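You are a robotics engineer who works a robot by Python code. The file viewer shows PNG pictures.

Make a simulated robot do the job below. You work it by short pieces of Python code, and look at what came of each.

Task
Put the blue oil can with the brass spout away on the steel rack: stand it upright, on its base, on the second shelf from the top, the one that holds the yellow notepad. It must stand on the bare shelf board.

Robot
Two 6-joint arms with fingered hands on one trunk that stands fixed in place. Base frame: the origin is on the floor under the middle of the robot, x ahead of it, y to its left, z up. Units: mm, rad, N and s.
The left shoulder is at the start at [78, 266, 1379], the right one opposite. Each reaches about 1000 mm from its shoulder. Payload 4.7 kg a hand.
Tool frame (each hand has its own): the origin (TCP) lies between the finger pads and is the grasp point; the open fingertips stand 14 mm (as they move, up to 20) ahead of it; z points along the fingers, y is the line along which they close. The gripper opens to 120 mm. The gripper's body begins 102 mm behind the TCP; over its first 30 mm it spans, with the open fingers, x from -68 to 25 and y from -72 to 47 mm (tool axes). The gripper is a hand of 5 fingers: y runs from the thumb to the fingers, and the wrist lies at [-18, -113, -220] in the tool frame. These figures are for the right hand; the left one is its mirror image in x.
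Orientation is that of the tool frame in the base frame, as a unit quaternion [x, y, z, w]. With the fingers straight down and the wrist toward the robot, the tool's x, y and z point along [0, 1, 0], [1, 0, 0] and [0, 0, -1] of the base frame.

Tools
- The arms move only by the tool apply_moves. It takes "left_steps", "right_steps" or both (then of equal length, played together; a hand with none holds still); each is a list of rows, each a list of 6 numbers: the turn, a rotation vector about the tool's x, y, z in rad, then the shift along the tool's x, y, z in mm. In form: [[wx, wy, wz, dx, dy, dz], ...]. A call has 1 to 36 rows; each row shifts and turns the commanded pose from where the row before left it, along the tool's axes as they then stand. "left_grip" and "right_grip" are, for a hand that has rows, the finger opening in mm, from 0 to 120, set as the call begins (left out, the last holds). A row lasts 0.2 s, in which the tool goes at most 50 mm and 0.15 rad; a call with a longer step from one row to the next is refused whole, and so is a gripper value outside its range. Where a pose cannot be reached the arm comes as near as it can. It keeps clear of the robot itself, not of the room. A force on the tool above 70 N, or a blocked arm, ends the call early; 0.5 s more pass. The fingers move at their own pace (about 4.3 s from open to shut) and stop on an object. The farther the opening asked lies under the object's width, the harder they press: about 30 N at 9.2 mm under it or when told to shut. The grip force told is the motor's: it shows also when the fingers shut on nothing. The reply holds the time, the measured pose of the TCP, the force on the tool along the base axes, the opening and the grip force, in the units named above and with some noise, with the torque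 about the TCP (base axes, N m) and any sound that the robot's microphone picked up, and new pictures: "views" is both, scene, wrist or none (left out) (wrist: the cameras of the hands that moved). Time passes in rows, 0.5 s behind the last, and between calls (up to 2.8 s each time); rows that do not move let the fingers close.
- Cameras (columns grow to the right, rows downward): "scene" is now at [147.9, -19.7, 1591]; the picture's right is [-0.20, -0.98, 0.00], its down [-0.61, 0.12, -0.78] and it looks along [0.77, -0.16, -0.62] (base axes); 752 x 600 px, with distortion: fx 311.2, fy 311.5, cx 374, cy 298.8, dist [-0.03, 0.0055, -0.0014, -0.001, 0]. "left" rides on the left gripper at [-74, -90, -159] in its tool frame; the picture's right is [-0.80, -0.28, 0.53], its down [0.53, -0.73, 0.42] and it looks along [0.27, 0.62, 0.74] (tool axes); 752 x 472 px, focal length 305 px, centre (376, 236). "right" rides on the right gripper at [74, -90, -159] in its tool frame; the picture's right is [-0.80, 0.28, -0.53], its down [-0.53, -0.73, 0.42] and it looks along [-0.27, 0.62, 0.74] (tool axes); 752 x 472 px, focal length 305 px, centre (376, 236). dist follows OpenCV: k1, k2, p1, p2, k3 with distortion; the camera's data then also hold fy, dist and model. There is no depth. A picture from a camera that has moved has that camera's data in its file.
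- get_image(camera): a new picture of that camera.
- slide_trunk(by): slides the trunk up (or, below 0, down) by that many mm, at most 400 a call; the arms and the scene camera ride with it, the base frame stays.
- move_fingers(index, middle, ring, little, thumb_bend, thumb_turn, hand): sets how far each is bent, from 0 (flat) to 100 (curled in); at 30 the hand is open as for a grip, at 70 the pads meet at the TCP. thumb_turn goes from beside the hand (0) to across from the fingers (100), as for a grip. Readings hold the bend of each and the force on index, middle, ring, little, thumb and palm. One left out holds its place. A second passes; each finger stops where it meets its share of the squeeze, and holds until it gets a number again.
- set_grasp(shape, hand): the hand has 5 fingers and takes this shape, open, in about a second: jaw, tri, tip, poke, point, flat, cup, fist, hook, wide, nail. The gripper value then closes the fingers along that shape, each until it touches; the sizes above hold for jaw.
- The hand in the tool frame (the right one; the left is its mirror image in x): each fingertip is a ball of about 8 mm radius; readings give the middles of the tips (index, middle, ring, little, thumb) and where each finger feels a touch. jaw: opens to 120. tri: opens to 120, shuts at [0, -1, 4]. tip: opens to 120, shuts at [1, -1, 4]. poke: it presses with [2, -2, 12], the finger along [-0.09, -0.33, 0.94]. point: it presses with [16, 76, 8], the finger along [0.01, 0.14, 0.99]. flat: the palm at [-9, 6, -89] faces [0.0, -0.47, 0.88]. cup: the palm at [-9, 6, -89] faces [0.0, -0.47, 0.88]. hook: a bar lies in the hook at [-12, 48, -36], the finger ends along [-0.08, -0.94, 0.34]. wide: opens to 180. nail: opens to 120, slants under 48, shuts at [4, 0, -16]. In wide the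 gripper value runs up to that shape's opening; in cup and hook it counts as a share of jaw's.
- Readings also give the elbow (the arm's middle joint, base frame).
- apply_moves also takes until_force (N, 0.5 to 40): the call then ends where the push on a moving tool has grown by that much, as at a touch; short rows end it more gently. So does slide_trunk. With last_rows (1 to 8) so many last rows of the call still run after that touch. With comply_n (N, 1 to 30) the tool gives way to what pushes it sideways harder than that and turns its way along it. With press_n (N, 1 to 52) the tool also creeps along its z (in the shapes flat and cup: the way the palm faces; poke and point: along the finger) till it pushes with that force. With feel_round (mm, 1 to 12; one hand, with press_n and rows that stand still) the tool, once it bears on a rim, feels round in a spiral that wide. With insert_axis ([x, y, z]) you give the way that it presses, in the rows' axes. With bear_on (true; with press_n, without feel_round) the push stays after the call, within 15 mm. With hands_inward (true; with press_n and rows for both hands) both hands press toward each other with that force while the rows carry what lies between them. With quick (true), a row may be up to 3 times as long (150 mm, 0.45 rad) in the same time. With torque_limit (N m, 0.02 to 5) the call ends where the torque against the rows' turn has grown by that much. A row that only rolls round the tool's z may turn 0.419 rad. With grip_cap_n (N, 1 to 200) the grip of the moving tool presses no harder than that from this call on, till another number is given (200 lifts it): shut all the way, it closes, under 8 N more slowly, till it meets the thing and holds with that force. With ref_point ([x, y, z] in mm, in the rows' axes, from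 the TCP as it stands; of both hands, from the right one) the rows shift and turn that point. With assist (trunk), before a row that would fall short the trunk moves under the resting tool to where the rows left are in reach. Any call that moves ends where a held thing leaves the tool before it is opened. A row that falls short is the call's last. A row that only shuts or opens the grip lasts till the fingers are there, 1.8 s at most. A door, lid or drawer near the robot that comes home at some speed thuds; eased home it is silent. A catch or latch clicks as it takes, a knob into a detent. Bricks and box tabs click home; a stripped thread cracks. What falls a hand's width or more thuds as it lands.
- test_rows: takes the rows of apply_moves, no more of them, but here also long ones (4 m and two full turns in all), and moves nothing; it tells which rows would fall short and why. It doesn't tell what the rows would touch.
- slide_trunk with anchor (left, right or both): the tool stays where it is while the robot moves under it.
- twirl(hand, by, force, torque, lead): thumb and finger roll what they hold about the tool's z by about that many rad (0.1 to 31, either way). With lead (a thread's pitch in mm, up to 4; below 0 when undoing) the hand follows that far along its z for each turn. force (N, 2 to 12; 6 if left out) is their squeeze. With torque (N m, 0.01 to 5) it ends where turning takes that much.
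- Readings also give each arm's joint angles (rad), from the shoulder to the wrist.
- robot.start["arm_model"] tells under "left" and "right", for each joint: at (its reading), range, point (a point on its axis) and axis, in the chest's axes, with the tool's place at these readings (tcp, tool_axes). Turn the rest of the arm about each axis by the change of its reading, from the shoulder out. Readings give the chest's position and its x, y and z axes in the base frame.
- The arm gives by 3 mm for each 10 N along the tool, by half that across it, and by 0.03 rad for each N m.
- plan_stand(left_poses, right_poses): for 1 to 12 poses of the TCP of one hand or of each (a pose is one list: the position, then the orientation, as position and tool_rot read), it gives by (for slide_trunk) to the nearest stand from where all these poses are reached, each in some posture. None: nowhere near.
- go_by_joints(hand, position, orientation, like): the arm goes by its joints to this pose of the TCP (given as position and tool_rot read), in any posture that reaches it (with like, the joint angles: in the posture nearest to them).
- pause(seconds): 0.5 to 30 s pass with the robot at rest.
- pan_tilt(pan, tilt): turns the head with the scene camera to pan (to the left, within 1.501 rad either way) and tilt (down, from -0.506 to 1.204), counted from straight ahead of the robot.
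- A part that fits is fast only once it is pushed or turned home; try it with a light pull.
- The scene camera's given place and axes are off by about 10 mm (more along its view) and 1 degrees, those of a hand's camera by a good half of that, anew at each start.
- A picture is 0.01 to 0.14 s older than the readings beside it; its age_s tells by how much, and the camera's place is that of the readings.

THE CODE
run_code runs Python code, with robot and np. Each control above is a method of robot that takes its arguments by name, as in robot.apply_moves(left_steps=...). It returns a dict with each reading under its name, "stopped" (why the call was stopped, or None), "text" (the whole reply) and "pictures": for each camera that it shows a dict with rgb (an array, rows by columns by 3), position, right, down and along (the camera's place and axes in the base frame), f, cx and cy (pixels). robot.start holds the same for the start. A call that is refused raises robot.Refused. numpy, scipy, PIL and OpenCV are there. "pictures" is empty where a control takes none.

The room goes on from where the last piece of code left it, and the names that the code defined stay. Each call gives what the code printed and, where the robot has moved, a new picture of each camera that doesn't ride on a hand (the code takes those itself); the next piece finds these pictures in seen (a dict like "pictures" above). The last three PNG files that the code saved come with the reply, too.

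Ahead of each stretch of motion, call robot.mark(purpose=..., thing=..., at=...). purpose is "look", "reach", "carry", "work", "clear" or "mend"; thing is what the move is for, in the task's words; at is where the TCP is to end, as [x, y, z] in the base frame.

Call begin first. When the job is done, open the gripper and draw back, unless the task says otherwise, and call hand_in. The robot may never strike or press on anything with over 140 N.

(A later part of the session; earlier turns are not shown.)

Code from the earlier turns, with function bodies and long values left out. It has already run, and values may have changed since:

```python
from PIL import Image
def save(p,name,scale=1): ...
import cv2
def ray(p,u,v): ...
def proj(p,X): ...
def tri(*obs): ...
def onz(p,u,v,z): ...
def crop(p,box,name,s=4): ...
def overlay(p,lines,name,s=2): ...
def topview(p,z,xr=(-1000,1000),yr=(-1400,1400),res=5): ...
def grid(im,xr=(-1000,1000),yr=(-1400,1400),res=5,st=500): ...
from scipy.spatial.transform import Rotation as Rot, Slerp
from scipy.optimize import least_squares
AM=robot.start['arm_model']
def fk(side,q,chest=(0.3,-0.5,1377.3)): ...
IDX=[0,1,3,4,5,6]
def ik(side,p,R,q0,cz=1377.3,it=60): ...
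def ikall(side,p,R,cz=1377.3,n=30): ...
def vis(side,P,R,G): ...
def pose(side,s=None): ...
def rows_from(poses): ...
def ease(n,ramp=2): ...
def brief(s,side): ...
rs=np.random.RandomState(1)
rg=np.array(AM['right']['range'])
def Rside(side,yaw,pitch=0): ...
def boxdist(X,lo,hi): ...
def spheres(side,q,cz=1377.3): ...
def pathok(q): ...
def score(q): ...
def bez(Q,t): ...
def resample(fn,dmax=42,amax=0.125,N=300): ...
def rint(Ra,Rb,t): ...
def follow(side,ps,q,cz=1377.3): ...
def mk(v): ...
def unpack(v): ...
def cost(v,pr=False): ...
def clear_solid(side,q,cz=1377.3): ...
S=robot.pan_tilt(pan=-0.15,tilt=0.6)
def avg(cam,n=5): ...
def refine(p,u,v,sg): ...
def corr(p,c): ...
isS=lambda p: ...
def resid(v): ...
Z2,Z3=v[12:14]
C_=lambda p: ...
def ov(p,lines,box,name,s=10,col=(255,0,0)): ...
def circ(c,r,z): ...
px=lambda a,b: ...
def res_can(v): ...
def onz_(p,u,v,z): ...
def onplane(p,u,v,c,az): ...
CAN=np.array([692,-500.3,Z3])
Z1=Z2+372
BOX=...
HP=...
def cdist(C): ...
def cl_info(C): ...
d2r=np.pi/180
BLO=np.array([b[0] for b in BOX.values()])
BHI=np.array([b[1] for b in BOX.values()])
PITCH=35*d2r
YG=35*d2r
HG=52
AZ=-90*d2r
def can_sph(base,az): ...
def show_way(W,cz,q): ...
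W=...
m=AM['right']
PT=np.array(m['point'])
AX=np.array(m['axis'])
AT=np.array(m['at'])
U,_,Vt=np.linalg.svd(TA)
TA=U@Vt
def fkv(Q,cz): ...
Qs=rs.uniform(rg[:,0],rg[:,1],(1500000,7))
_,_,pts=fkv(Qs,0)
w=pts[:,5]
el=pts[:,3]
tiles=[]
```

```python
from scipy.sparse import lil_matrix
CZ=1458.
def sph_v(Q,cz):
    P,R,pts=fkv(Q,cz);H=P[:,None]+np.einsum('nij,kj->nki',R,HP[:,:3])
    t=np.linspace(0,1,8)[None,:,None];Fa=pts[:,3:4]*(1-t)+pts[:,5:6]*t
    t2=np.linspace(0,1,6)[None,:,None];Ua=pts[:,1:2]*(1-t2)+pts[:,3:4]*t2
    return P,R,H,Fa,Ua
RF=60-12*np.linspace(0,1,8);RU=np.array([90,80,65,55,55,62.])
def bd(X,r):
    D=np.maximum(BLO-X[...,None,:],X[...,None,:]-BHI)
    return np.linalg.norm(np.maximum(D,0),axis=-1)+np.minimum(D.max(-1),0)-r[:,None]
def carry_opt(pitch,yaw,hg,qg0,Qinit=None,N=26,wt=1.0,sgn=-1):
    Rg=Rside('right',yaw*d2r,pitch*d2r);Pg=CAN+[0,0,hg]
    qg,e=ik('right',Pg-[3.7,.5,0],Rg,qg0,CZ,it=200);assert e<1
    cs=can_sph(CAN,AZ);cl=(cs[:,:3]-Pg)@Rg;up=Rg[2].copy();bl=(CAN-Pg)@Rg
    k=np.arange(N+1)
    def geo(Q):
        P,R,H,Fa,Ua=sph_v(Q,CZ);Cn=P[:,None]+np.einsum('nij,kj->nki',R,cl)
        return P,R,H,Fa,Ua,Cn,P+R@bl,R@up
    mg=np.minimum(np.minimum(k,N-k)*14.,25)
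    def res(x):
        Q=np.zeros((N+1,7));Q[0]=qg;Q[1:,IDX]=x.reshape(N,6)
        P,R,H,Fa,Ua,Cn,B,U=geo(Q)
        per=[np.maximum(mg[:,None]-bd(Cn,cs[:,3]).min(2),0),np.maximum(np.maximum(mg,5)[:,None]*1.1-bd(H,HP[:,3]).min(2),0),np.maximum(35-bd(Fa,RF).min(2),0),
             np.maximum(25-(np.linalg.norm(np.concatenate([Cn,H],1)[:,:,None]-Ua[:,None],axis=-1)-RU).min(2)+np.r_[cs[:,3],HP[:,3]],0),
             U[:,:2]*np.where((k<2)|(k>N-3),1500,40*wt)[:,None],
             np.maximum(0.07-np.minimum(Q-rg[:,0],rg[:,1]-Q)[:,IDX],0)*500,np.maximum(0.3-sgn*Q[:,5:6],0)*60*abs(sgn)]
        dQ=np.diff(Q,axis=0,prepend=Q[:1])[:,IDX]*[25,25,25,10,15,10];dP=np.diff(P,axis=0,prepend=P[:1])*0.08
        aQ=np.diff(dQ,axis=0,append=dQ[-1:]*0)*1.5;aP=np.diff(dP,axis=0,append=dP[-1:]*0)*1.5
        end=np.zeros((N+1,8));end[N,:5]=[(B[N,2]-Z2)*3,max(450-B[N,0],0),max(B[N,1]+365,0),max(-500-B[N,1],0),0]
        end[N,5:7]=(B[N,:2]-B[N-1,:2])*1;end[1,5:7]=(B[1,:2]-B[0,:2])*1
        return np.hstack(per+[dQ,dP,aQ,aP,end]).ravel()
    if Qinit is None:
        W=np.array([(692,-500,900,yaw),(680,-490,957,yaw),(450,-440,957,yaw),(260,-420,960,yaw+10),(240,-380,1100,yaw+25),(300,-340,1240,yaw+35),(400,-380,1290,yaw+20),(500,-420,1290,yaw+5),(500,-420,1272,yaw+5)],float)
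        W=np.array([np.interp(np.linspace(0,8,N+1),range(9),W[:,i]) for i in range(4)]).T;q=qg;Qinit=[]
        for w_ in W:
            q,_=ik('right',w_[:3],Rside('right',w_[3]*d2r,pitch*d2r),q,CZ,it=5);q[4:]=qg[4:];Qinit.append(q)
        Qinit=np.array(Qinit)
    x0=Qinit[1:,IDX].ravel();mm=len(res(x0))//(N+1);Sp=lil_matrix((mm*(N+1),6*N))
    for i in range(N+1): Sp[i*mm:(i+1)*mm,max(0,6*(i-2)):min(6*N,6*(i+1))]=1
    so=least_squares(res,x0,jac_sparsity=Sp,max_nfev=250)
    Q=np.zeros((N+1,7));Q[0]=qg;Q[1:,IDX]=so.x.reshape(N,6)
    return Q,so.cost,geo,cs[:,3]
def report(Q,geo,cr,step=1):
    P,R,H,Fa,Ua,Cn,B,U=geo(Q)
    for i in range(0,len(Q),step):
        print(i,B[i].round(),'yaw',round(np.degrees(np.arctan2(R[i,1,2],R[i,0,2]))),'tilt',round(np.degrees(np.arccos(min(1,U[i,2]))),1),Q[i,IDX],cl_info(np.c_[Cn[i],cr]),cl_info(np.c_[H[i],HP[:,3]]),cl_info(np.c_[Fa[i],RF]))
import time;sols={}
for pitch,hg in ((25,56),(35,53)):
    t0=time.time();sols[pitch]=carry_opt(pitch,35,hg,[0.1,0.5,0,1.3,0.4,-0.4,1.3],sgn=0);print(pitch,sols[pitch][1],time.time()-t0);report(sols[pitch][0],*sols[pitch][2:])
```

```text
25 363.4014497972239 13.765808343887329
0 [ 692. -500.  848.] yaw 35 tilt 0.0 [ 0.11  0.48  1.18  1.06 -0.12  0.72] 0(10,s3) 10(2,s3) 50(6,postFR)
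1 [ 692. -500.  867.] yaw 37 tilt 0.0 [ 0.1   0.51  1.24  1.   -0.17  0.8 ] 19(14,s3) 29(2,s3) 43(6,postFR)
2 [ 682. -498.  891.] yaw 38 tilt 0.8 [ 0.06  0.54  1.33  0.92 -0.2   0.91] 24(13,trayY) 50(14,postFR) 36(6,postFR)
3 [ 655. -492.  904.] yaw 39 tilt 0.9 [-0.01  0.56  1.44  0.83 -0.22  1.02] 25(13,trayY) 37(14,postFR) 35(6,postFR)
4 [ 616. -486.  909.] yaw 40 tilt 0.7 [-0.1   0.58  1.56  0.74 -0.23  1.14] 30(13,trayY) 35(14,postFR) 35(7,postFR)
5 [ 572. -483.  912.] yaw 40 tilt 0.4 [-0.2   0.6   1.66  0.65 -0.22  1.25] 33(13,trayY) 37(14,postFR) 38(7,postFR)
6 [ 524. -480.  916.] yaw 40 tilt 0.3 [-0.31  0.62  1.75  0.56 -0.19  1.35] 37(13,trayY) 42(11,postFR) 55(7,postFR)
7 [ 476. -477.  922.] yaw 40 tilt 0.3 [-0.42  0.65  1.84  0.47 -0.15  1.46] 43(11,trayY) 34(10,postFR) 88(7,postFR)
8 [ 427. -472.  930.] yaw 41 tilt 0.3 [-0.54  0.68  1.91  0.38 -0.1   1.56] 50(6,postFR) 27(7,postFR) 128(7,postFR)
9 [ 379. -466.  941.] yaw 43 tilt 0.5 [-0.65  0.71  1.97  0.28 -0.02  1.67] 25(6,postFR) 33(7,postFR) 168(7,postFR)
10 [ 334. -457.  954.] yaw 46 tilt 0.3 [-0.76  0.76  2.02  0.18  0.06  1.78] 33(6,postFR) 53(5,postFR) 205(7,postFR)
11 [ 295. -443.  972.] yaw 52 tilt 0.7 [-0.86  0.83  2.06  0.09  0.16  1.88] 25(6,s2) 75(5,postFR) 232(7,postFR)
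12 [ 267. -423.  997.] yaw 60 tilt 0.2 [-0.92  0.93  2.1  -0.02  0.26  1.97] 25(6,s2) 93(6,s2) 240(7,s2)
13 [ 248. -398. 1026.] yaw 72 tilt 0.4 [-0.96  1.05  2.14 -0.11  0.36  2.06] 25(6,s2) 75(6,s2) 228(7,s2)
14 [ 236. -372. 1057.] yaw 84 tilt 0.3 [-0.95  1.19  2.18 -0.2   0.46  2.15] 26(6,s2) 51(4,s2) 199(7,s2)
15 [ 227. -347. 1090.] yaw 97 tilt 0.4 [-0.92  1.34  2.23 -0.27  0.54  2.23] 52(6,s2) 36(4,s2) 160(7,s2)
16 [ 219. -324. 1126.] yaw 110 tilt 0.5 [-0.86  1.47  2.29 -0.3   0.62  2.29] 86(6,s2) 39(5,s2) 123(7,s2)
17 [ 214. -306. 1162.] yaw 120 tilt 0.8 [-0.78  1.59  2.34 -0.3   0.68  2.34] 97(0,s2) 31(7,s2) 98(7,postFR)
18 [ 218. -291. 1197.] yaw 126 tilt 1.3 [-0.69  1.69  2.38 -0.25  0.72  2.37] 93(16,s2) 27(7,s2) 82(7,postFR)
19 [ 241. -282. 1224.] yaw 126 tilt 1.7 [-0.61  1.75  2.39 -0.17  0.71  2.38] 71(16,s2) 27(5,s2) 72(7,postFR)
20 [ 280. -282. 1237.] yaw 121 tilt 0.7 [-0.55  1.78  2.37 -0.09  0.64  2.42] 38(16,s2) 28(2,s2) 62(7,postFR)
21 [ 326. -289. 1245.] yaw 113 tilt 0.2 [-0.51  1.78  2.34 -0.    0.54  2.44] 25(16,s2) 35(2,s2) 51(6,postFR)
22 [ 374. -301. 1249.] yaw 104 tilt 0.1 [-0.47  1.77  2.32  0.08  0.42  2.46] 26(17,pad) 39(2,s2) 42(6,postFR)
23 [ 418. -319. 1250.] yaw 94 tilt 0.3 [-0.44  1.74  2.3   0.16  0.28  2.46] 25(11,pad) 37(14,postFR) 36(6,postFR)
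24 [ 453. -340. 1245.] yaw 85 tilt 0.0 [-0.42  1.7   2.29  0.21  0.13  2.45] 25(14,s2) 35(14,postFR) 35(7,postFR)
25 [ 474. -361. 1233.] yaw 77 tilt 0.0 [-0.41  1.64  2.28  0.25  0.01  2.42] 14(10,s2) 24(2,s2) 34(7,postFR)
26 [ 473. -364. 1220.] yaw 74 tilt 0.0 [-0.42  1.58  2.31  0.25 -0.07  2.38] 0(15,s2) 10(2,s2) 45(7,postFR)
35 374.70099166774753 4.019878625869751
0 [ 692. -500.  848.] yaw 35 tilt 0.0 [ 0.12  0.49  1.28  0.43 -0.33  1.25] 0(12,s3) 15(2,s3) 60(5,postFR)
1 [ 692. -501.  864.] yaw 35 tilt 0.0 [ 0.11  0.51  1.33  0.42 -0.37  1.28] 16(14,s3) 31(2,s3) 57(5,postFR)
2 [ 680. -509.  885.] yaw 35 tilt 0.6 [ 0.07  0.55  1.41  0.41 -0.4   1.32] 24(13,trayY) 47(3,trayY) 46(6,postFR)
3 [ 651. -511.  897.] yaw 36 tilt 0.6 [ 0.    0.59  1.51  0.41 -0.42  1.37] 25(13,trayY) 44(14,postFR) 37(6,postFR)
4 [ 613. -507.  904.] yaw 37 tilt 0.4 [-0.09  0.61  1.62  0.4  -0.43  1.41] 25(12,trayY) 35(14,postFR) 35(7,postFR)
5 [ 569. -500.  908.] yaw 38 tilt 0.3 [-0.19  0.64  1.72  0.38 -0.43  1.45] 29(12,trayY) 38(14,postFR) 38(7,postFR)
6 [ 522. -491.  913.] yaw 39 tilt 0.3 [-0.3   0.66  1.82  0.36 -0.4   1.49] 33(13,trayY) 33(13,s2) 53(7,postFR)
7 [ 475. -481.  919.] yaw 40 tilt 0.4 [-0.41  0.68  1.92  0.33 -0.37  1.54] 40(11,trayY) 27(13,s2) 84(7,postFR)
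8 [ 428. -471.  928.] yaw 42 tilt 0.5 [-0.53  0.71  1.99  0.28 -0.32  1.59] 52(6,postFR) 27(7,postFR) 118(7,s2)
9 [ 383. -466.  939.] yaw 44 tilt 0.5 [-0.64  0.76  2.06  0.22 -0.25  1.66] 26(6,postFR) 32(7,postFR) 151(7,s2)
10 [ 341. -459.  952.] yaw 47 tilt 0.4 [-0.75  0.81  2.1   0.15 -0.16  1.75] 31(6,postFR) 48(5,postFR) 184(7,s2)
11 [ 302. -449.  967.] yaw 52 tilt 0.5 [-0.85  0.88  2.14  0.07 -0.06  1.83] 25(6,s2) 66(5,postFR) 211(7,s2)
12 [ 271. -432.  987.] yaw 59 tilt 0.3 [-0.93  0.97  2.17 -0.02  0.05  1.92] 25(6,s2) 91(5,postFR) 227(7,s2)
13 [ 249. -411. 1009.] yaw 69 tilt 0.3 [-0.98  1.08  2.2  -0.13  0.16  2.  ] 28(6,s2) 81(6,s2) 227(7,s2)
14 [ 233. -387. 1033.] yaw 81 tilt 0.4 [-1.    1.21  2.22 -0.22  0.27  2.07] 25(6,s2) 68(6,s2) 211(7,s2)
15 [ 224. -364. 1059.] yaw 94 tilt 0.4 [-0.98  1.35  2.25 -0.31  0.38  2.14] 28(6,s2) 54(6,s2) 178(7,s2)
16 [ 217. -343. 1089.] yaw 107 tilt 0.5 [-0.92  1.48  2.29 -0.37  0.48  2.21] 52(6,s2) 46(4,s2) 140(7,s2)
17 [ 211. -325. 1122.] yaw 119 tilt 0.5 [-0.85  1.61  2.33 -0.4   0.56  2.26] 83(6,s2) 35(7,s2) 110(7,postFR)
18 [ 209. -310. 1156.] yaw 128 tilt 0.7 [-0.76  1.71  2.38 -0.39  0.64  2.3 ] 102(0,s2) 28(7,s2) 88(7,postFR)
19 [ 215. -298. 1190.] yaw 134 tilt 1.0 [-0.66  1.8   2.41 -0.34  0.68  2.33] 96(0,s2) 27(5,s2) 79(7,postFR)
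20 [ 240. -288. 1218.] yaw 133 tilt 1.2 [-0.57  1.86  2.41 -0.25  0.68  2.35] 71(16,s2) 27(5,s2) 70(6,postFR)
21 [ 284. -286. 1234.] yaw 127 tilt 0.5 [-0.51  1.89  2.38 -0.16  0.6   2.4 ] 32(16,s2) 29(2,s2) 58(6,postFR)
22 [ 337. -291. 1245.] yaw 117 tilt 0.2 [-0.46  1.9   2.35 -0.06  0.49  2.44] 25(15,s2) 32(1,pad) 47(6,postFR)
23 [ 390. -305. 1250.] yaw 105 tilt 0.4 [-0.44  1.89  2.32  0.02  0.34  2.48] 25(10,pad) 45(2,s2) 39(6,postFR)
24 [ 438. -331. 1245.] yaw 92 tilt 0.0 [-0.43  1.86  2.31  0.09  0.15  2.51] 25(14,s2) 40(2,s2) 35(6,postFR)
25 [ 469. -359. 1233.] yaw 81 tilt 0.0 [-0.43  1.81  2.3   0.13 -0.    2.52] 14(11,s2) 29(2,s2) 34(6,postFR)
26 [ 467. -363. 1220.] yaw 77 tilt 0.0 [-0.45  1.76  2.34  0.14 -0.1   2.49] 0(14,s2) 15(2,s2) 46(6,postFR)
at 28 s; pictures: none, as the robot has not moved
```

```python
Qi=sols[35][0].copy()
bx=Qi[:,5]*np.cos(Qi[:,4]);by=np.minimum(Qi[:,5]*np.sin(Qi[:,4]),-0.25);sm=Qi[:,4]+Qi[:,6]
Qi[:,5]=-np.hypot(bx,by);Qi[:,4]=np.arctan2(-by,-bx);Qi[:,6]=sm-Qi[:,4]
for pitch,yaw in ((40,40),(45,42)):
    sols[pitch]=carry_opt(pitch,yaw,55,[0.1,0.5,0,1.3,0.4,-0.4,1.3],Qinit=Qi,sgn=-1);print(pitch,sols[pitch][1]);report(sols[pitch][0],*sols[pitch][2:])
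```

```text
40 6403.346706106062
0 [ 692. -500.  848.] yaw 40 tilt 0.0 [ 0.14  0.53  1.28  0.59 -0.42  1.04] 0(15,s3) 17(3,trayY) 48(5,postFR)
1 [ 692. -500.  867.] yaw 42 tilt 0.0 [ 0.13  0.56  1.33  0.64 -0.46  1.01] 18(13,s3) 33(3,trayY) 40(5,postFR)
2 [ 685. -487.  889.] yaw 45 tilt 0.6 [ 0.11  0.58  1.4   0.72 -0.5   0.94] 25(13,trayY) 48(13,s2) 37(5,postFR)
3 [ 666. -467.  904.] yaw 50 tilt 0.8 [ 0.07  0.6   1.49  0.83 -0.54  0.84] 25(14,trayY) 34(13,s2) 35(5,postFR)
4 [ 635. -445.  906.] yaw 56 tilt 0.6 [ 0.02  0.62  1.56  0.95 -0.57  0.72] 27(14,trayY) 31(13,s2) 35(5,s2)
5 [ 597. -424.  906.] yaw 62 tilt 0.2 [-0.05  0.63  1.63  1.08 -0.61  0.58] 27(14,trayY) 30(13,s2) 35(6,postFR)
6 [ 556. -404.  905.] yaw 69 tilt 0.1 [-0.11  0.65  1.69  1.21 -0.65  0.43] 26(10,trayY) 30(13,s2) 35(6,postFR)
7 [ 512. -385.  906.] yaw 76 tilt 0.2 [-0.17  0.67  1.75  1.34 -0.69  0.28] 27(10,trayY) 30(13,s2) 35(7,postFR)
8 [ 465. -367.  908.] yaw 83 tilt 0.2 [-0.24  0.69  1.8   1.46 -0.75  0.14] 29(17,trayY) 27(13,s2) 36(7,postFR)
9 [ 418. -352.  913.] yaw 91 tilt 0.2 [-0.3   0.71  1.85  1.56 -0.82  0.01] 51(17,trayY) 29(13,s2) 42(7,postFR)
10 [ 369. -339.  920.] yaw 99 tilt 0.3 [-0.35  0.74  1.9   1.65 -0.9  -0.11] 69(5,s2) 48(13,s2) 51(7,s2)
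11 [ 320. -328.  929.] yaw 108 tilt 0.5 [-0.4   0.77  1.96  1.71 -0.99 -0.21] 59(5,s2) 57(14,s2) 58(7,s2)
12 [ 272. -320.  944.] yaw 117 tilt 1.0 [-0.44  0.81  2.02  1.75 -1.09 -0.27] 46(5,s2) 60(14,s2) 60(7,s2)
13 [ 230. -316.  967.] yaw 127 tilt 1.7 [-0.47  0.86  2.09  1.79 -1.19 -0.31] 24(6,s2) 57(14,s2) 57(7,s2)
14 [ 201. -309. 1007.] yaw 137 tilt 0.9 [-0.46  0.94  2.19  1.86 -1.27 -0.35] 25(6,s2) 48(14,s2) 48(7,s2)
15 [ 189. -303. 1055.] yaw 144 tilt 0.4 [-0.41  1.03  2.29  1.94 -1.31 -0.3 ] 43(6,s2) 35(14,s2) 35(7,s2)
16 [ 189. -296. 1104.] yaw 149 tilt 0.5 [-0.33  1.12  2.37  2.04 -1.32 -0.23] 78(6,s2) 36(10,s2) 43(7,s2)
17 [ 198. -286. 1152.] yaw 151 tilt 0.9 [-0.22  1.2   2.42  2.15 -1.28 -0.15] 112(1,s2) 27(7,s2) 72(7,s2)
18 [ 224. -273. 1194.] yaw 149 tilt 1.2 [-0.12  1.28  2.44  2.23 -1.2  -0.05] 88(0,s2) 27(5,s2) 79(5,postFR)
19 [ 270. -260. 1225.] yaw 141 tilt 0.6 [-0.02  1.34  2.43  2.23 -1.07  0.1 ] 43(16,s2) 27(2,s2) 66(5,postFR)
20 [ 324. -255. 1245.] yaw 130 tilt 0.6 [ 0.04  1.38  2.41  2.14 -0.94  0.3 ] 25(17,s2) 36(2,pad) 56(5,postFR)
21 [ 380. -259. 1259.] yaw 117 tilt 1.0 [ 0.08  1.4   2.39  1.99 -0.83  0.55] 28(16,pad) 47(1,pad) 49(5,postFR)
22 [ 432. -274. 1268.] yaw 104 tilt 0.9 [ 0.1   1.42  2.37  1.79 -0.75  0.81] 35(10,pad) 38(13,s1) 43(5,postFR)
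23 [ 476. -297. 1266.] yaw 92 tilt 0.5 [ 0.08  1.43  2.34  1.56 -0.7   1.07] 34(10,pad) 41(13,s1) 38(5,postFR)
24 [ 507. -328. 1244.] yaw 82 tilt 0.0 [ 0.02  1.4   2.32  1.33 -0.68  1.26] 24(11,pad) 45(1,s2) 33(5,postFR)
25 [ 514. -365. 1181.] yaw 75 tilt 0.1 [-0.11  1.3   2.27  1.13 -0.64  1.3 ] -38(0,s2) -17(1,s2) 37(6,postFR)
26 [ 516. -364. 1219.] yaw 74 tilt 0.0 [-0.09  1.44  2.3   1.15 -0.59  1.41] -0(13,s2) 20(1,s2) 34(5,postFR)
45 6955.144199620631
0 [ 692. -500.  848.] yaw 42 tilt 0.0 [ 0.15  0.54  1.3   0.55 -0.52  1.01] 0(14,s3) 16(3,trayY) 48(5,postFR)
1 [ 692. -500.  866.] yaw 43 tilt 0.0 [ 0.15  0.56  1.35  0.57 -0.56  1.02] 18(14,s3) 32(3,trayY) 43(5,postFR)
2 [ 684. -490.  890.] yaw 44 tilt 2.2 [ 0.11  0.58  1.44  0.61 -0.56  1.01] 24(13,trayY) 44(13,s2) 35(4,s2)
3 [ 658. -476.  904.] yaw 47 tilt 3.9 [ 0.04  0.61  1.54  0.68 -0.55  0.97] 24(13,trayY) 33(13,s2) 34(5,s2)
4 [ 618. -462.  906.] yaw 51 tilt 3.3 [-0.04  0.63  1.63  0.76 -0.56  0.89] 25(14,trayY) 30(13,s2) 35(5,s2)
5 [ 574. -447.  905.] yaw 56 tilt 2.7 [-0.13  0.66  1.72  0.87 -0.57  0.79] 25(14,trayY) 30(13,s2) 34(6,s2)
6 [ 529. -433.  905.] yaw 61 tilt 1.7 [-0.21  0.69  1.79  0.98 -0.58  0.67] 25(14,trayY) 28(13,s2) 35(7,s2)
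7 [ 484. -419.  904.] yaw 67 tilt 0.8 [-0.28  0.71  1.85  1.1  -0.59  0.53] 25(16,trayY) 27(13,s2) 40(7,s2)
8 [ 439. -404.  907.] yaw 73 tilt 0.2 [-0.36  0.74  1.91  1.23 -0.6   0.39] 33(17,trayY) 27(13,s2) 53(7,s2)
9 [ 395. -389.  913.] yaw 80 tilt 0.1 [-0.43  0.78  1.96  1.36 -0.62  0.24] 65(10,s3) 46(13,s2) 69(7,s2)
10 [ 351. -376.  922.] yaw 87 tilt 0.3 [-0.5   0.82  2.01  1.49 -0.64  0.08] 67(5,s2) 75(13,s2) 86(7,s2)
11 [ 308. -363.  933.] yaw 94 tilt 0.5 [-0.57  0.87  2.06  1.61 -0.69 -0.07] 56(5,s2) 91(11,s2) 102(7,s2)
12 [ 265. -353.  947.] yaw 103 tilt 0.7 [-0.62  0.92  2.11  1.72 -0.74 -0.2 ] 43(6,s2) 95(9,s2) 113(7,s2)
13 [ 227. -345.  966.] yaw 112 tilt 0.9 [-0.66  0.99  2.15  1.81 -0.8  -0.32] 25(6,s2) 97(6,s2) 118(7,s2)
14 [ 202. -339.  994.] yaw 121 tilt 0.7 [-0.68  1.09  2.21  1.89 -0.86 -0.42] 25(6,s2) 89(6,s2) 112(7,s2)
15 [ 192. -335. 1028.] yaw 129 tilt 0.3 [-0.65  1.19  2.26  1.98 -0.91 -0.46] 32(6,s2) 76(10,s2) 94(7,s2)
16 [ 190. -333. 1065.] yaw 135 tilt 0.2 [-0.61  1.31  2.31  2.07 -0.93 -0.48] 44(6,s2) 54(7,s2) 77(7,s2)
17 [ 194. -330. 1101.] yaw 141 tilt 0.3 [-0.55  1.42  2.35  2.17 -0.95 -0.49] 71(6,s2) 37(7,s2) 75(7,s2)
18 [ 201. -326. 1138.] yaw 146 tilt 0.3 [-0.49  1.53  2.38  2.28 -0.95 -0.51] 102(6,s2) 27(7,s2) 73(7,postFR)
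19 [ 215. -321. 1172.] yaw 148 tilt 0.4 [-0.42  1.63  2.4   2.39 -0.93 -0.53] 96(0,s2) 27(7,s2) 67(6,postFR)
20 [ 235. -315. 1203.] yaw 147 tilt 0.2 [-0.36  1.72  2.39  2.5  -0.9  -0.53] 77(16,s2) 28(5,s2) 58(6,postFR)
21 [ 259. -310. 1229.] yaw 144 tilt 0.1 [-0.31  1.8   2.38  2.61 -0.85 -0.54] 55(16,s2) 36(2,s2) 52(6,postFR)
22 [ 285. -305. 1249.] yaw 140 tilt 0.0 [-0.28  1.86  2.35  2.7  -0.8  -0.54] 42(16,s2) 52(1,s2) 47(6,s1)
23 [ 311. -304. 1257.] yaw 134 tilt 0.0 [-0.28  1.9   2.33  2.77 -0.73 -0.53] 38(16,s2) 48(14,s1) 35(6,s1)
24 [ 339. -312. 1243.] yaw 126 tilt 0.0 [-0.34  1.9   2.31  2.78 -0.61 -0.52] 24(15,s2) 39(1,pad) 35(6,postFR)
25 [ 364. -339. 1187.] yaw 111 tilt 0.1 [-0.5   1.82  2.29  2.72 -0.4  -0.5 ] -33(0,s2) -10(1,s2) 34(7,postFR)
26 [ 410. -342. 1219.] yaw 104 tilt 0.0 [-0.42  1.89  2.27  2.79 -0.32 -0.4 ] -1(10,s2) 22(1,s2) 23(6,postFR)
at 28 s; pictures: none, as the robot has not moved
```

```python
def lm_path(res,Q,free,it=150):
    Q=Q.copy();n=len(Q);lam=10.;r0=res(Q);mm=r0.shape[1];c0=(r0**2).sum();fi={k:i for i,k in enumerate(free)}
    for _ in range(it):
        J=np.zeros((n,mm,len(free),6))
        for g in range(3):
            ks=[k for k in free if k%3==g]
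            for a,j in enumerate(IDX):
                Qp=Q.copy();Qp[ks,j]+=1e-5;d=(res(Qp)-r0)/1e-5
                for k in ks: J[max(0,k-1):k+2,:,fi[k],a]=d[max(0,k-1):k+2]
        J=J.reshape(n*mm,-1);A=J.T@J;g=J.T@r0.ravel();ok=False
        for _2 in range(12):
            dx=-np.linalg.solve(A+lam*np.eye(len(g)),g);Qn=Q.copy();Qn[np.ix_(free,IDX)]+=dx.reshape(-1,6);rn=res(Qn);cn=(rn**2).sum()
            if cn<c0: ok=True;break
            lam*=4
        if not ok:break
        Q,r0,c0=Qn,rn,cn;lam=max(lam/5,1e-2)
    return Q,c0
def smin(Q):
    w0=fkv(Q,0)[2][:,5];J=[]
    for j in (0,1,3):
        Qp=Q.copy();Qp[:,j]+=1e-3;J.append((fkv(Qp,0)[2][:,5]-w0)/1e-3)
    return np.linalg.svd(np.stack(J,-1),compute_uv=False)[:,-1]
def smooth_terms(Q,P):
    dQ=np.diff(Q,axis=0,prepend=Q[:1])[:,IDX]*[25,25,25,12,15,12];dP=np.diff(P,axis=0,prepend=P[:1])*0.08
    return [dQ,dP,np.diff(dQ,axis=0,append=dQ[-1:]*0)*1.5,np.diff(dP,axis=0,append=dP[-1:]*0)*1.5]
def arm_terms(Q,Fa,H,Ua,q5=0.3):
    return [np.maximum(35-bd(Fa,RF).min(2),0),np.maximum(25-(np.linalg.norm(H[:,:,None]-Ua[:,None],axis=-1)-RU).min(2)+HP[:,3],0),
      np.maximum(0.09-np.minimum(Q-rg[:,0],rg[:,1]-Q)[:,IDX],0)*500,np.maximum(q5+Q[:,5:6],0)*100,np.maximum(90-smin(Q),0)[:,None]*0.5]
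def carry_opt(pitch,yaw,hg,Qinit,wt=1.0,s0=4):
    N=len(Qinit)-1;Rg=Rside('right',yaw*d2r,pitch*d2r);Pg=CAN+[-s0*np.cos(yaw*d2r),-s0*np.sin(yaw*d2r),hg]
    qg,e=ik('right',Pg-[3.7,.5,0],Rg,Qinit[0],CZ,it=200);assert e<1
    cs=can_sph(CAN,AZ);cl=(cs[:,:3]-Pg)@Rg;up=Rg[2].copy();bl=(CAN-Pg)@Rg;k=np.arange(N+1)
    def geo(Q):
        P,R,H,Fa,Ua=sph_v(Q,CZ);Cn=P[:,None]+np.einsum('nij,kj->nki',R,cl)
        return P,R,H,Fa,Ua,Cn,P+R@bl,R@up
    mg=np.minimum(np.minimum(k,N-k)*14.,25)
    def res(Q):
        P,R,H,Fa,Ua,Cn,B,U=geo(Q)
        per=[np.maximum(mg[:,None]-bd(Cn,cs[:,3]).min(2),0),np.maximum(np.maximum(mg,5)[:,None]*1.2-bd(H,HP[:,3]).min(2),0),
             np.maximum(20-(np.linalg.norm(Cn[:,:,None]-Ua[:,None],axis=-1)-RU).min(2)+cs[:,3],0),
             U[:,:2]*np.where((k<2)|(k>N-3),1000,60*wt)[:,None]]
        end=np.zeros((N+1,8));end[N,:5]=[(B[N,2]-Z2)*3,max(460-B[N,0],0),max(B[N,1]+385,0),max(-500-B[N,1],0),0]
        end[N,5:7]=(B[N,:2]-B[N-1,:2])*.5;end[1,5:7]=(B[1,:2]-B[0,:2])*.5;end[N-4:N,7]=np.maximum(Z2+10-B[N-4:N,2],0)*2
        return np.hstack(per+arm_terms(Q,Fa,H,Ua)+smooth_terms(Q,P)+[end])
    Q=Qinit.copy();Q[0]=qg;Q,c=lm_path(res,Q,list(range(1,N+1)),it=300)
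    return Q,c,geo,cs[:,3]
Qi=sols[40][0].copy();Qi[25]=(Qi[24]+Qi[26])/2;so2={}
for pitch,yaw in ((40,40),(33,38)):
    t0=time.time();so2[pitch]=carry_opt(pitch,yaw,56,Qi);print(pitch,so2[pitch][1],time.time()-t0);report(so2[pitch][0],*so2[pitch][2:]);print(smin(so2[pitch][0]).round())
```

```text
40 888.0934751337708 2.180276393890381
0 [ 692. -500.  848.] yaw 40 tilt 0.0 [ 0.13  0.53  1.29  0.59 -0.42  1.04] 0(11,s3) 16(3,trayY) 45(5,postFR)
1 [ 692. -499.  867.] yaw 42 tilt 0.0 [ 0.12  0.56  1.34  0.65 -0.46  1.  ] 19(13,s3) 34(3,trayY) 38(5,postFR)
2 [ 685. -484.  890.] yaw 46 tilt 0.4 [ 0.11  0.59  1.41  0.73 -0.51  0.93] 25(13,trayY) 46(13,s2) 35(5,postFR)
3 [ 665. -462.  904.] yaw 51 tilt 0.6 [ 0.07  0.61  1.5   0.84 -0.55  0.83] 25(14,trayY) 32(13,s2) 35(5,postFR)
4 [ 633. -439.  905.] yaw 57 tilt 0.4 [ 0.01  0.62  1.57  0.96 -0.58  0.71] 25(14,trayY) 31(13,s2) 35(5,s2)
5 [ 596. -419.  904.] yaw 63 tilt 0.1 [-0.05  0.63  1.63  1.09 -0.61  0.57] 25(14,trayY) 31(13,s2) 35(6,postFR)
6 [ 555. -399.  904.] yaw 69 tilt 0.0 [-0.11  0.65  1.69  1.22 -0.65  0.42] 25(10,trayY) 31(13,s2) 35(6,postFR)
7 [ 511. -381.  904.] yaw 76 tilt 0.0 [-0.18  0.66  1.75  1.34 -0.69  0.28] 25(10,trayY) 31(13,s2) 35(7,postFR)
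8 [ 466. -365.  905.] yaw 82 tilt 0.1 [-0.24  0.68  1.8   1.45 -0.74  0.14] 26(17,trayY) 30(13,s2) 36(7,postFR)
9 [ 418. -350.  909.] yaw 90 tilt 0.1 [-0.3   0.71  1.85  1.56 -0.8   0.01] 48(17,trayY) 32(13,s2) 44(7,postFR)
10 [ 370. -337.  916.] yaw 97 tilt 0.1 [-0.36  0.74  1.9   1.64 -0.88 -0.11] 68(10,s3) 51(13,s2) 55(7,postFR)
11 [ 321. -327.  926.] yaw 106 tilt 0.2 [-0.41  0.77  1.95  1.71 -0.97 -0.21] 63(5,s2) 62(14,s2) 62(7,s2)
12 [ 274. -320.  942.] yaw 115 tilt 0.5 [-0.45  0.82  2.01  1.77 -1.06 -0.28] 48(5,s2) 65(14,s2) 65(7,s2)
13 [ 231. -316.  966.] yaw 125 tilt 1.0 [-0.48  0.88  2.08  1.81 -1.16 -0.33] 24(6,s2) 60(14,s2) 60(7,s2)
14 [ 200. -312. 1009.] yaw 136 tilt 0.4 [-0.47  0.96  2.18  1.88 -1.25 -0.36] 25(6,s2) 48(14,s2) 49(7,s2)
15 [ 185. -308. 1059.] yaw 144 tilt 0.2 [-0.42  1.07  2.28  1.97 -1.3  -0.32] 48(6,s2) 35(14,s2) 35(7,s2)
16 [ 184. -303. 1110.] yaw 151 tilt 0.3 [-0.33  1.17  2.36  2.08 -1.31 -0.27] 87(6,s2) 37(10,s2) 46(7,s2)
17 [ 194. -295. 1159.] yaw 153 tilt 0.6 [-0.22  1.26  2.41  2.2  -1.28 -0.2 ] 117(0,s2) 30(7,s2) 80(7,s2)
18 [ 223. -281. 1200.] yaw 150 tilt 0.8 [-0.12  1.33  2.42  2.28 -1.19 -0.1 ] 90(0,s2) 29(5,s2) 71(5,postFR)
19 [ 274. -266. 1227.] yaw 140 tilt 0.0 [-0.04  1.39  2.41  2.26 -1.04  0.06] 40(16,s2) 30(2,s2) 59(5,postFR)
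20 [ 333. -259. 1245.] yaw 126 tilt 0.5 [ 0.01  1.42  2.4   2.16 -0.88  0.28] 25(17,s2) 35(2,pad) 52(5,postFR)
21 [ 392. -264. 1257.] yaw 112 tilt 0.4 [ 0.03  1.45  2.38  1.98 -0.74  0.55] 25(17,pad) 46(1,pad) 46(5,postFR)
22 [ 443. -284. 1259.] yaw 99 tilt 0.3 [ 0.02  1.48  2.36  1.74 -0.64  0.84] 27(10,pad) 48(13,s1) 41(5,postFR)
23 [ 484. -313. 1255.] yaw 87 tilt 0.1 [-0.01  1.49  2.34  1.48 -0.59  1.14] 25(11,pad) 52(13,s1) 37(5,postFR)
24 [ 512. -346. 1245.] yaw 77 tilt 0.0 [-0.05  1.5   2.32  1.22 -0.57  1.42] 25(10,s2) 47(1,s2) 35(5,postFR)
25 [ 529. -376. 1234.] yaw 69 tilt 0.0 [-0.1   1.51  2.3   1.03 -0.57  1.62] 14(11,s2) 36(1,s2) 34(5,postFR)
26 [ 528. -384. 1220.] yaw 67 tilt 0.0 [-0.13  1.48  2.31  0.95 -0.58  1.67] 0(16,s2) 22(1,s2) 36(6,postFR)
[184. 191. 202. 213. 222. 230. 237. 242. 247. 250. 252. 251. 246. 233. 205. 174. 146. 124. 110. 102.  97.  94.  91.  90.  89.  90.  94.]
33 932.043130485388 1.826742172241211
0 [ 692. -500.  848.] yaw 38 tilt 0.0 [ 0.11  0.52  1.24  0.72 -0.28  0.98] 0(12,s3) 16(2,s3) 45(6,postFR)
1 [ 692. -499.  866.] yaw 40 tilt 0.0 [ 0.11  0.54  1.29  0.78 -0.32  0.94] 18(13,s3) 33(3,trayY) 39(5,postFR)
2 [ 686. -484.  888.] yaw 44 tilt 0.3 [ 0.09  0.57  1.37  0.87 -0.38  0.87] 25(14,trayY) 53(3,trayY) 36(5,postFR)
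3 [ 669. -460.  904.] yaw 49 tilt 0.4 [ 0.05  0.59  1.45  0.97 -0.43  0.77] 25(14,trayY) 43(13,s2) 35(6,postFR)
4 [ 639. -436.  910.] yaw 55 tilt 0.2 [ 0.    0.6   1.53  1.1  -0.48  0.64] 31(14,trayY) 36(13,s2) 35(6,postFR)
5 [ 603. -414.  912.] yaw 61 tilt 0.0 [-0.05  0.61  1.6   1.23 -0.53  0.51] 33(10,trayY) 33(13,s2) 35(6,postFR)
6 [ 563. -393.  913.] yaw 67 tilt 0.1 [-0.12  0.63  1.66  1.36 -0.58  0.36] 34(10,trayY) 32(13,s2) 35(7,postFR)
7 [ 519. -373.  914.] yaw 74 tilt 0.1 [-0.18  0.65  1.72  1.48 -0.64  0.22] 35(10,trayY) 31(13,s2) 35(7,postFR)
8 [ 473. -355.  915.] yaw 80 tilt 0.1 [-0.24  0.66  1.77  1.59 -0.71  0.09] 36(10,trayY) 30(13,s2) 36(7,postFR)
9 [ 425. -340.  918.] yaw 88 tilt 0.1 [-0.3   0.68  1.81  1.68 -0.78 -0.03] 50(17,trayY) 32(13,s2) 44(7,postFR)
10 [ 375. -326.  923.] yaw 95 tilt 0.1 [-0.36  0.71  1.86  1.76 -0.87 -0.13] 66(5,s2) 51(13,s2) 56(7,postFR)
11 [ 325. -316.  931.] yaw 103 tilt 0.2 [-0.41  0.73  1.91  1.81 -0.97 -0.22] 58(5,s2) 70(14,postFR) 70(7,postFR)
12 [ 276. -308.  944.] yaw 112 tilt 0.5 [-0.45  0.77  1.96  1.85 -1.07 -0.28] 46(5,s2) 79(14,s2) 79(7,s2)
13 [ 231. -304.  966.] yaw 122 tilt 1.2 [-0.48  0.82  2.03  1.88 -1.18 -0.31] 24(6,s2) 72(14,s2) 72(7,s2)
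14 [ 200. -300. 1010.] yaw 132 tilt 0.5 [-0.47  0.91  2.14  1.94 -1.27 -0.32] 25(6,s2) 53(14,s2) 53(7,s2)
15 [ 185. -295. 1061.] yaw 140 tilt 0.2 [-0.42  1.    2.24  2.02 -1.31 -0.26] 48(6,s2) 35(14,s2) 35(7,s2)
16 [ 183. -289. 1113.] yaw 146 tilt 0.2 [-0.34  1.1   2.33  2.11 -1.32 -0.19] 89(6,s2) 35(14,s2) 35(7,s2)
17 [ 192. -279. 1163.] yaw 149 tilt 0.5 [-0.24  1.19  2.4   2.22 -1.27 -0.1 ] 119(0,s2) 30(7,s2) 63(7,s2)
18 [ 220. -264. 1205.] yaw 146 tilt 0.8 [-0.14  1.27  2.42  2.29 -1.17 -0.01] 93(16,s2) 29(5,s2) 78(5,postFR)
19 [ 272. -248. 1233.] yaw 136 tilt 0.2 [-0.06  1.32  2.42  2.27 -1.01  0.15] 43(16,s2) 30(2,s2) 66(5,postFR)
20 [ 334. -243. 1248.] yaw 123 tilt 0.5 [-0.01  1.35  2.41  2.15 -0.84  0.37] 28(17,s2) 32(2,pad) 58(5,postFR)
21 [ 396. -251. 1257.] yaw 109 tilt 0.5 [ 0.    1.38  2.39  1.95 -0.69  0.63] 25(17,pad) 41(2,pad) 52(5,postFR)
22 [ 450. -274. 1259.] yaw 95 tilt 0.3 [-0.01  1.4   2.36  1.69 -0.59  0.93] 27(10,pad) 49(1,pad) 45(5,postFR)
23 [ 494. -307. 1256.] yaw 84 tilt 0.1 [-0.03  1.42  2.33  1.41 -0.54  1.24] 25(11,pad) 53(2,s2) 39(5,postFR)
24 [ 525. -344. 1246.] yaw 73 tilt 0.0 [-0.06  1.43  2.31  1.14 -0.53  1.52] 27(10,s2) 43(2,s2) 35(5,postFR)
25 [ 542. -375. 1234.] yaw 66 tilt 0.0 [-0.1   1.42  2.29  0.93 -0.54  1.72] 14(11,s2) 30(2,s2) 34(6,postFR)
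26 [ 542. -383. 1220.] yaw 63 tilt 0.0 [-0.13  1.39  2.29  0.84 -0.55  1.78] 0(16,s2) 16(2,s2) 36(6,postFR)
[178. 184. 195. 207. 217. 226. 233. 239. 244. 248. 251. 252. 251. 244. 221. 190. 160. 136. 121. 113. 108. 106. 104. 104. 106. 109. 115.]
at 28 s; pictures: none, as the robot has not moved
```

```python
HP=np.array([[7,68,4,9],[-33,69,0,9],[-51,67,-22,9],[0,-69,2,10],[7,74,-30,12],[-51,70,-45,11],[10,55,-75,15],[-52,45,-85,15],[0,-50,-60,20],[5,0,-110,22],[-45,0,-115,23],[-18,-45,-140,40],[-18,-80,-176,42],[74,-95,-165,26],[-18,-113,-220,48],
 [-13,69,5,9],[-25,74,-25,12],[0,-62,-25,13],[0,-32,-90,22]],float)
def can_dist(X,r,base,az):
    d=X-base;rho=np.hypot(d[...,0],d[...,1]);z=d[...,2]
    body=np.minimum(np.hypot(np.maximum(rho-38,0),np.maximum(z-75,0))+np.minimum(np.maximum(rho-38,z-75),0),np.hypot(np.maximum(rho-22,0),np.maximum(z-125,0)))
    u=np.array([np.cos(az),np.sin(az),0]);pts_=[(5,140,6),(17,157,6),(35,172,6),(55,180,6),(75,184,6),(97,185,6),(120,185,6),(-45,18,10),(-56,35,10),(-56,55,10),(-56,75,10),(-54,90,10),(-40,98,10),(-58,122,8),(-35,130,8)]
    Cs=np.array([u*a+[0,0,b] for a,b,c in pts_]);rs_=np.array([c for a,b,c in pts_])
    return np.minimum(body,(np.linalg.norm(d[...,None,:]-Cs,axis=-1)-rs_).min(-1))-r
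def away_opt(q0,Qinit,base,az,xend,extra=None):
    N=len(Qinit)-1;k=np.arange(N+1);mg=np.minimum(8+k*10.,35)
    def res(Q):
        P,R,H,Fa,Ua=sph_v(Q,CZ)
        per=[np.maximum(mg[:,None]-bd(H,HP[:,3]).min(2),0),2*np.maximum(np.minimum(14+k*1.5,30)[:,None]-can_dist(H,HP[:,3],base,az),0)]
        end=np.zeros((N+1,len(HP)+8));end[N,:len(HP)]=np.maximum(H[N,:,0]+HP[:,3]-xend,0)
        if extra: e=extra(Q[N],P[N],R[N]);end[N,len(HP):len(HP)+len(e)]=e
        return np.hstack(per+arm_terms(Q,Fa,H,Ua)+smooth_terms(Q,P)+[end])
    Q=Qinit.copy();Q[0]=q0;return lm_path(res,Q,list(range(1,N+1)),it=300)
def rep2(Q,base,az):
    P,R,H,Fa,Ua=sph_v(Q,CZ);cd=can_dist(H,HP[:,3],base,az);sm=smin(Q)
    for i in range(len(Q)):
        print(i,P[i].round(),'yaw',round(np.degrees(np.arctan2(R[i,1,2],R[i,0,2]))),'pitch',round(-np.degrees(np.arcsin(R[i,2,2]))),'roll',round(np.degrees(np.arcsin(R[i,2,1]))),Q[i,IDX],'can',round(cd[i].min()),cd[i].argmin(),cl_info(np.c_[H[i],HP[:,3]]),cl_info(np.c_[Fa[i],RF]),round(sm[i]))
so=carry_opt(35,39,55,so2[33][0]);QC=so[0];Bend=so[2](QC)[6][-1];Rend=so[2](QC)[1][-1];azend=AZ+np.arctan2(Rend[1,2],Rend[0,2])-39*d2r
print(Bend,np.degrees(azend))
qpre=np.array([-0.8,0.75,0,1.9,0.6,-0.4,1.2])
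QA,c=away_opt(QC[0],np.linspace(QC[0],qpre,17),CAN,AZ,300);print(c);rep2(QA,CAN,AZ)
QB,c=away_opt(QC[-1],np.linspace(QC[-1],[-0.8,1.4,0,2.3,0.9,-0.4,1.6],17),Bend,azend,340);print(c);rep2(QB,Bend,azend)
qR=np.array(S['right_joint angles']);print('joint move');rep2(np.linspace(qR,QA[-1],15),CAN,AZ)
```

```text
[ 538.37 -383.72 1219.76] -64.71226008098338
184.52368956445514
0 [ 689. -503.  903.] yaw 39 pitch 35 roll 0 [ 0.12  0.52  1.25  0.71 -0.32  0.97] can 16 17 16(3,trayY) 44(5,postFR) 179
1 [ 681. -507.  912.] yaw 38 pitch 35 roll 2 [ 0.09  0.54  1.3   0.66 -0.31  1.01] can 19 0 20(3,trayY) 40(6,postFR) 186
2 [ 667. -510.  924.] yaw 36 pitch 36 roll 5 [ 0.05  0.55  1.37  0.58 -0.3   1.07] can 17 0 28(3,trayY) 35(6,postFR) 195
3 [ 647. -510.  933.] yaw 35 pitch 36 roll 6 [-0.01  0.56  1.44  0.51 -0.3   1.13] can 18 0 35(3,trayY) 35(6,postFR) 206
4 [ 623. -504.  938.] yaw 36 pitch 35 roll 6 [-0.07  0.57  1.52  0.47 -0.3   1.2 ] can 20 15 35(14,postFR) 35(7,postFR) 216
5 [ 595. -499.  941.] yaw 37 pitch 33 roll 4 [-0.13  0.58  1.59  0.47 -0.3   1.26] can 30 0 36(14,postFR) 36(7,postFR) 225
6 [ 565. -494.  943.] yaw 39 pitch 31 roll 1 [-0.2   0.6   1.65  0.5  -0.3   1.32] can 48 0 37(14,postFR) 37(7,postFR) 233
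7 [ 534. -488.  946.] yaw 40 pitch 29 roll -3 [-0.27  0.61  1.71  0.53 -0.3   1.37] can 72 0 40(11,postFR) 46(7,postFR) 240
8 [ 503. -482.  948.] yaw 42 pitch 27 roll -7 [-0.34  0.63  1.77  0.57 -0.3   1.43] can 101 0 35(10,postFR) 62(7,postFR) 246
9 [ 471. -477.  950.] yaw 43 pitch 26 roll -12 [-0.41  0.65  1.82  0.61 -0.3   1.48] can 131 0 37(7,postFR) 83(7,postFR) 251
10 [ 438. -473.  952.] yaw 44 pitch 24 roll -16 [-0.48  0.67  1.87  0.64 -0.3   1.54] can 163 0 35(7,postFR) 106(7,postFR) 254
11 [ 406. -470.  953.] yaw 45 pitch 23 roll -20 [-0.55  0.69  1.92  0.67 -0.3   1.59] can 196 0 38(2,s3) 131(7,postFR) 256
12 [ 374. -468.  954.] yaw 45 pitch 23 roll -25 [-0.62  0.71  1.96  0.71 -0.3   1.63] can 230 0 35(2,s3) 156(7,postFR) 257
13 [ 342. -466.  952.] yaw 45 pitch 22 roll -30 [-0.69  0.73  1.99  0.74 -0.3   1.68] can 265 0 35(1,s3) 181(7,postFR) 256
14 [ 312. -466.  946.] yaw 45 pitch 21 roll -36 [-0.75  0.73  2.    0.79 -0.31  1.74] can 300 0 37(1,s3) 205(7,postFR) 255
15 [ 285. -466.  939.] yaw 44 pitch 21 roll -41 [-0.8   0.74  2.01  0.83 -0.32  1.79] can 332 0 50(15,s3) 226(7,postFR) 255
16 [ 267. -466.  934.] yaw 43 pitch 20 roll -45 [-0.83  0.74  2.01  0.86 -0.33  1.83] can 354 0 62(0,s3) 239(7,postFR) 255
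12753.037406030551
0 [ 537. -387. 1275.] yaw 64 pitch 35 roll 0 [-0.13  1.41  2.3   0.87 -0.56  1.75] can 16 17 17(2,s2) 36(6,postFR) 110
1 [ 537. -382. 1277.] yaw 64 pitch 37 roll 2 [-0.1   1.4   2.31  0.87 -0.6   1.7 ] can 16 17 23(2,s2) 40(5,postFR) 111
2 [ 538. -375. 1281.] yaw 64 pitch 42 roll 6 [-0.05  1.39  2.33  0.9  -0.67  1.57] can 17 8 35(1,s2) 40(5,postFR) 112
3 [ 541. -365. 1291.] yaw 66 pitch 47 roll 9 [ 0.03  1.37  2.33  1.   -0.76  1.39] can 16 6 50(3,s2) 36(5,postFR) 115
4 [ 528. -331. 1317.] yaw 75 pitch 50 roll 10 [ 0.15  1.37  2.33  1.24 -0.81  1.12] can 15 7 48(14,s1) 32(4,postFR) 116
5 [ 394. -300. 1298.] yaw 121 pitch 46 roll -13 [ 0.1   1.5   2.36  1.88 -0.96  0.8 ] can 18 5 32(1,s2) 32(7,s1) 87
6 [ 379. -325. 1281.] yaw 132 pitch 57 roll -8 [ 0.09  1.52  2.34  1.92 -1.02  0.43] can 23 5 25(1,s2) 31(7,s1) 83
7 [ 295. -409. 1180.] yaw 175 pitch 56 roll -30 [-0.11  1.5   2.42  1.61 -1.34  0.51] can 106 7 -19(7,s2) 61(5,postFR) 82
8 [ 205. -394. 1181.] yaw 160 pitch 30 roll -51 [-0.29  1.5   2.36  1.88 -1.41  0.66] can 180 14 32(10,s2) 55(6,postFR) 87
9 [ 191. -356. 1185.] yaw 146 pitch 19 roll -50 [-0.4   1.47  2.33  2.03 -1.27  0.63] can 194 13 46(11,s2) 56(7,postFR) 96
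10 [ 205. -318. 1171.] yaw 130 pitch 14 roll -42 [-0.53  1.36  2.31  2.09 -1.05  0.56] can 196 6 46(6,s2) 63(7,s2) 119
11 [ 223. -292. 1155.] yaw 113 pitch 9 roll -33 [-0.65  1.21  2.31  2.12 -0.82  0.46] can 188 6 45(6,s2) 94(7,s2) 146
12 [ 236. -281. 1142.] yaw 98 pitch 8 roll -24 [-0.75  1.05  2.32  2.12 -0.62  0.31] can 187 6 48(6,s2) 144(7,s2) 168
13 [ 245. -278. 1132.] yaw 87 pitch 12 roll -13 [-0.83  0.92  2.35  2.08 -0.47  0.11] can 183 4 49(6,s2) 183(7,s2) 182
14 [ 249. -277. 1123.] yaw 78 pitch 18 roll -1 [-0.87  0.81  2.38  2.01 -0.37 -0.1 ] can 182 4 41(4,s2) 207(7,s2) 187
15 [ 251. -276. 1116.] yaw 72 pitch 26 roll 10 [-0.9   0.74  2.41  1.93 -0.31 -0.3 ] can 180 16 36(4,s2) 220(7,s2) 188
16 [ 251. -275. 1112.] yaw 68 pitch 30 roll 16 [-0.91  0.71  2.42  1.88 -0.3  -0.41] can 181 16 35(4,s2) 225(7,s2) 187
joint move
0 [ 284. -860. 1480.] yaw 137 pitch 51 roll -32 [-0.28  2.09  0.85 -1.31  1.81 -2.7 ] can 622 0 146(13,postFR) 114(3,postFR) 39
1 [ 331. -847. 1394.] yaw 109 pitch 53 roll -35 [-0.32  2.    0.94 -1.16  1.65 -2.37] can 536 0 122(3,postFR) 110(4,postFR) 19
2 [ 374. -824. 1324.] yaw 81 pitch 47 roll -43 [-0.36  1.9   1.02 -1.    1.5  -2.05] can 457 0 104(3,postFR) 122(4,postFR) 8
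3 [ 411. -799. 1269.] yaw 59 pitch 35 roll -55 [-0.4   1.8   1.1  -0.85  1.35 -1.73] can 388 0 101(3,postFR) 134(4,postFR) 37
4 [ 438. -778. 1226.] yaw 42 pitch 23 roll -67 [-0.44  1.71  1.19 -0.69  1.19 -1.4 ] can 331 0 96(2,postFR) 145(5,postFR) 67
5 [ 453. -764. 1188.] yaw 24 pitch 14 roll -65 [-0.48  1.61  1.27 -0.54  1.04 -1.08] can 287 15 44(2,postFR) 148(5,postFR) 95
6 [ 455. -754. 1150.] yaw 7 pitch 12 roll -48 [-0.52  1.51  1.35 -0.38  0.89 -0.76] can 256 15 8(5,postFR) 145(6,postFR) 121
7 [ 444. -744. 1109.] yaw -9 pitch 17 roll -25 [-0.56  1.42  1.43 -0.23  0.74 -0.43] can 237 15 -4(7,postFR) 134(7,postFR) 145
8 [ 422. -727. 1066.] yaw -19 pitch 29 roll -2 [-0.6   1.32  1.52 -0.07  0.58 -0.11] can 229 1 -22(6,postFR) 127(7,postFR) 166
9 [ 395. -699. 1024.] yaw -22 pitch 45 roll 18 [-0.64  1.22  1.6   0.08  0.43  0.21] can 233 1 -29(6,postFR) 129(7,postFR) 185
10 [ 365. -661.  988.] yaw -9 pitch 58 roll 28 [-0.67  1.13  1.68  0.24  0.28  0.54] can 252 15 -30(6,postFR) 142(7,postFR) 203
11 [ 336. -615.  962.] yaw 24 pitch 61 roll 24 [-0.71  1.03  1.77  0.39  0.12  0.86] can 277 0 -21(6,postFR) 163(7,postFR) 218
12 [ 310. -566.  945.] yaw 45 pitch 50 roll 6 [-0.75  0.93  1.85  0.55 -0.03  1.18] can 293 0 -17(4,postFR) 186(7,postFR) 232
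13 [ 288. -516.  936.] yaw 48 pitch 34 roll -18 [-0.79  0.83  1.93  0.7  -0.18  1.5 ] can 319 0 27(4,postFR) 211(7,postFR) 245
14 [ 267. -466.  934.] yaw 43 pitch 20 roll -45 [-0.83  0.74  2.01  0.86 -0.33  1.83] can 354 0 62(0,s3) 239(7,postFR) 255
at 28 s; pictures: none, as the robot has not moved
```

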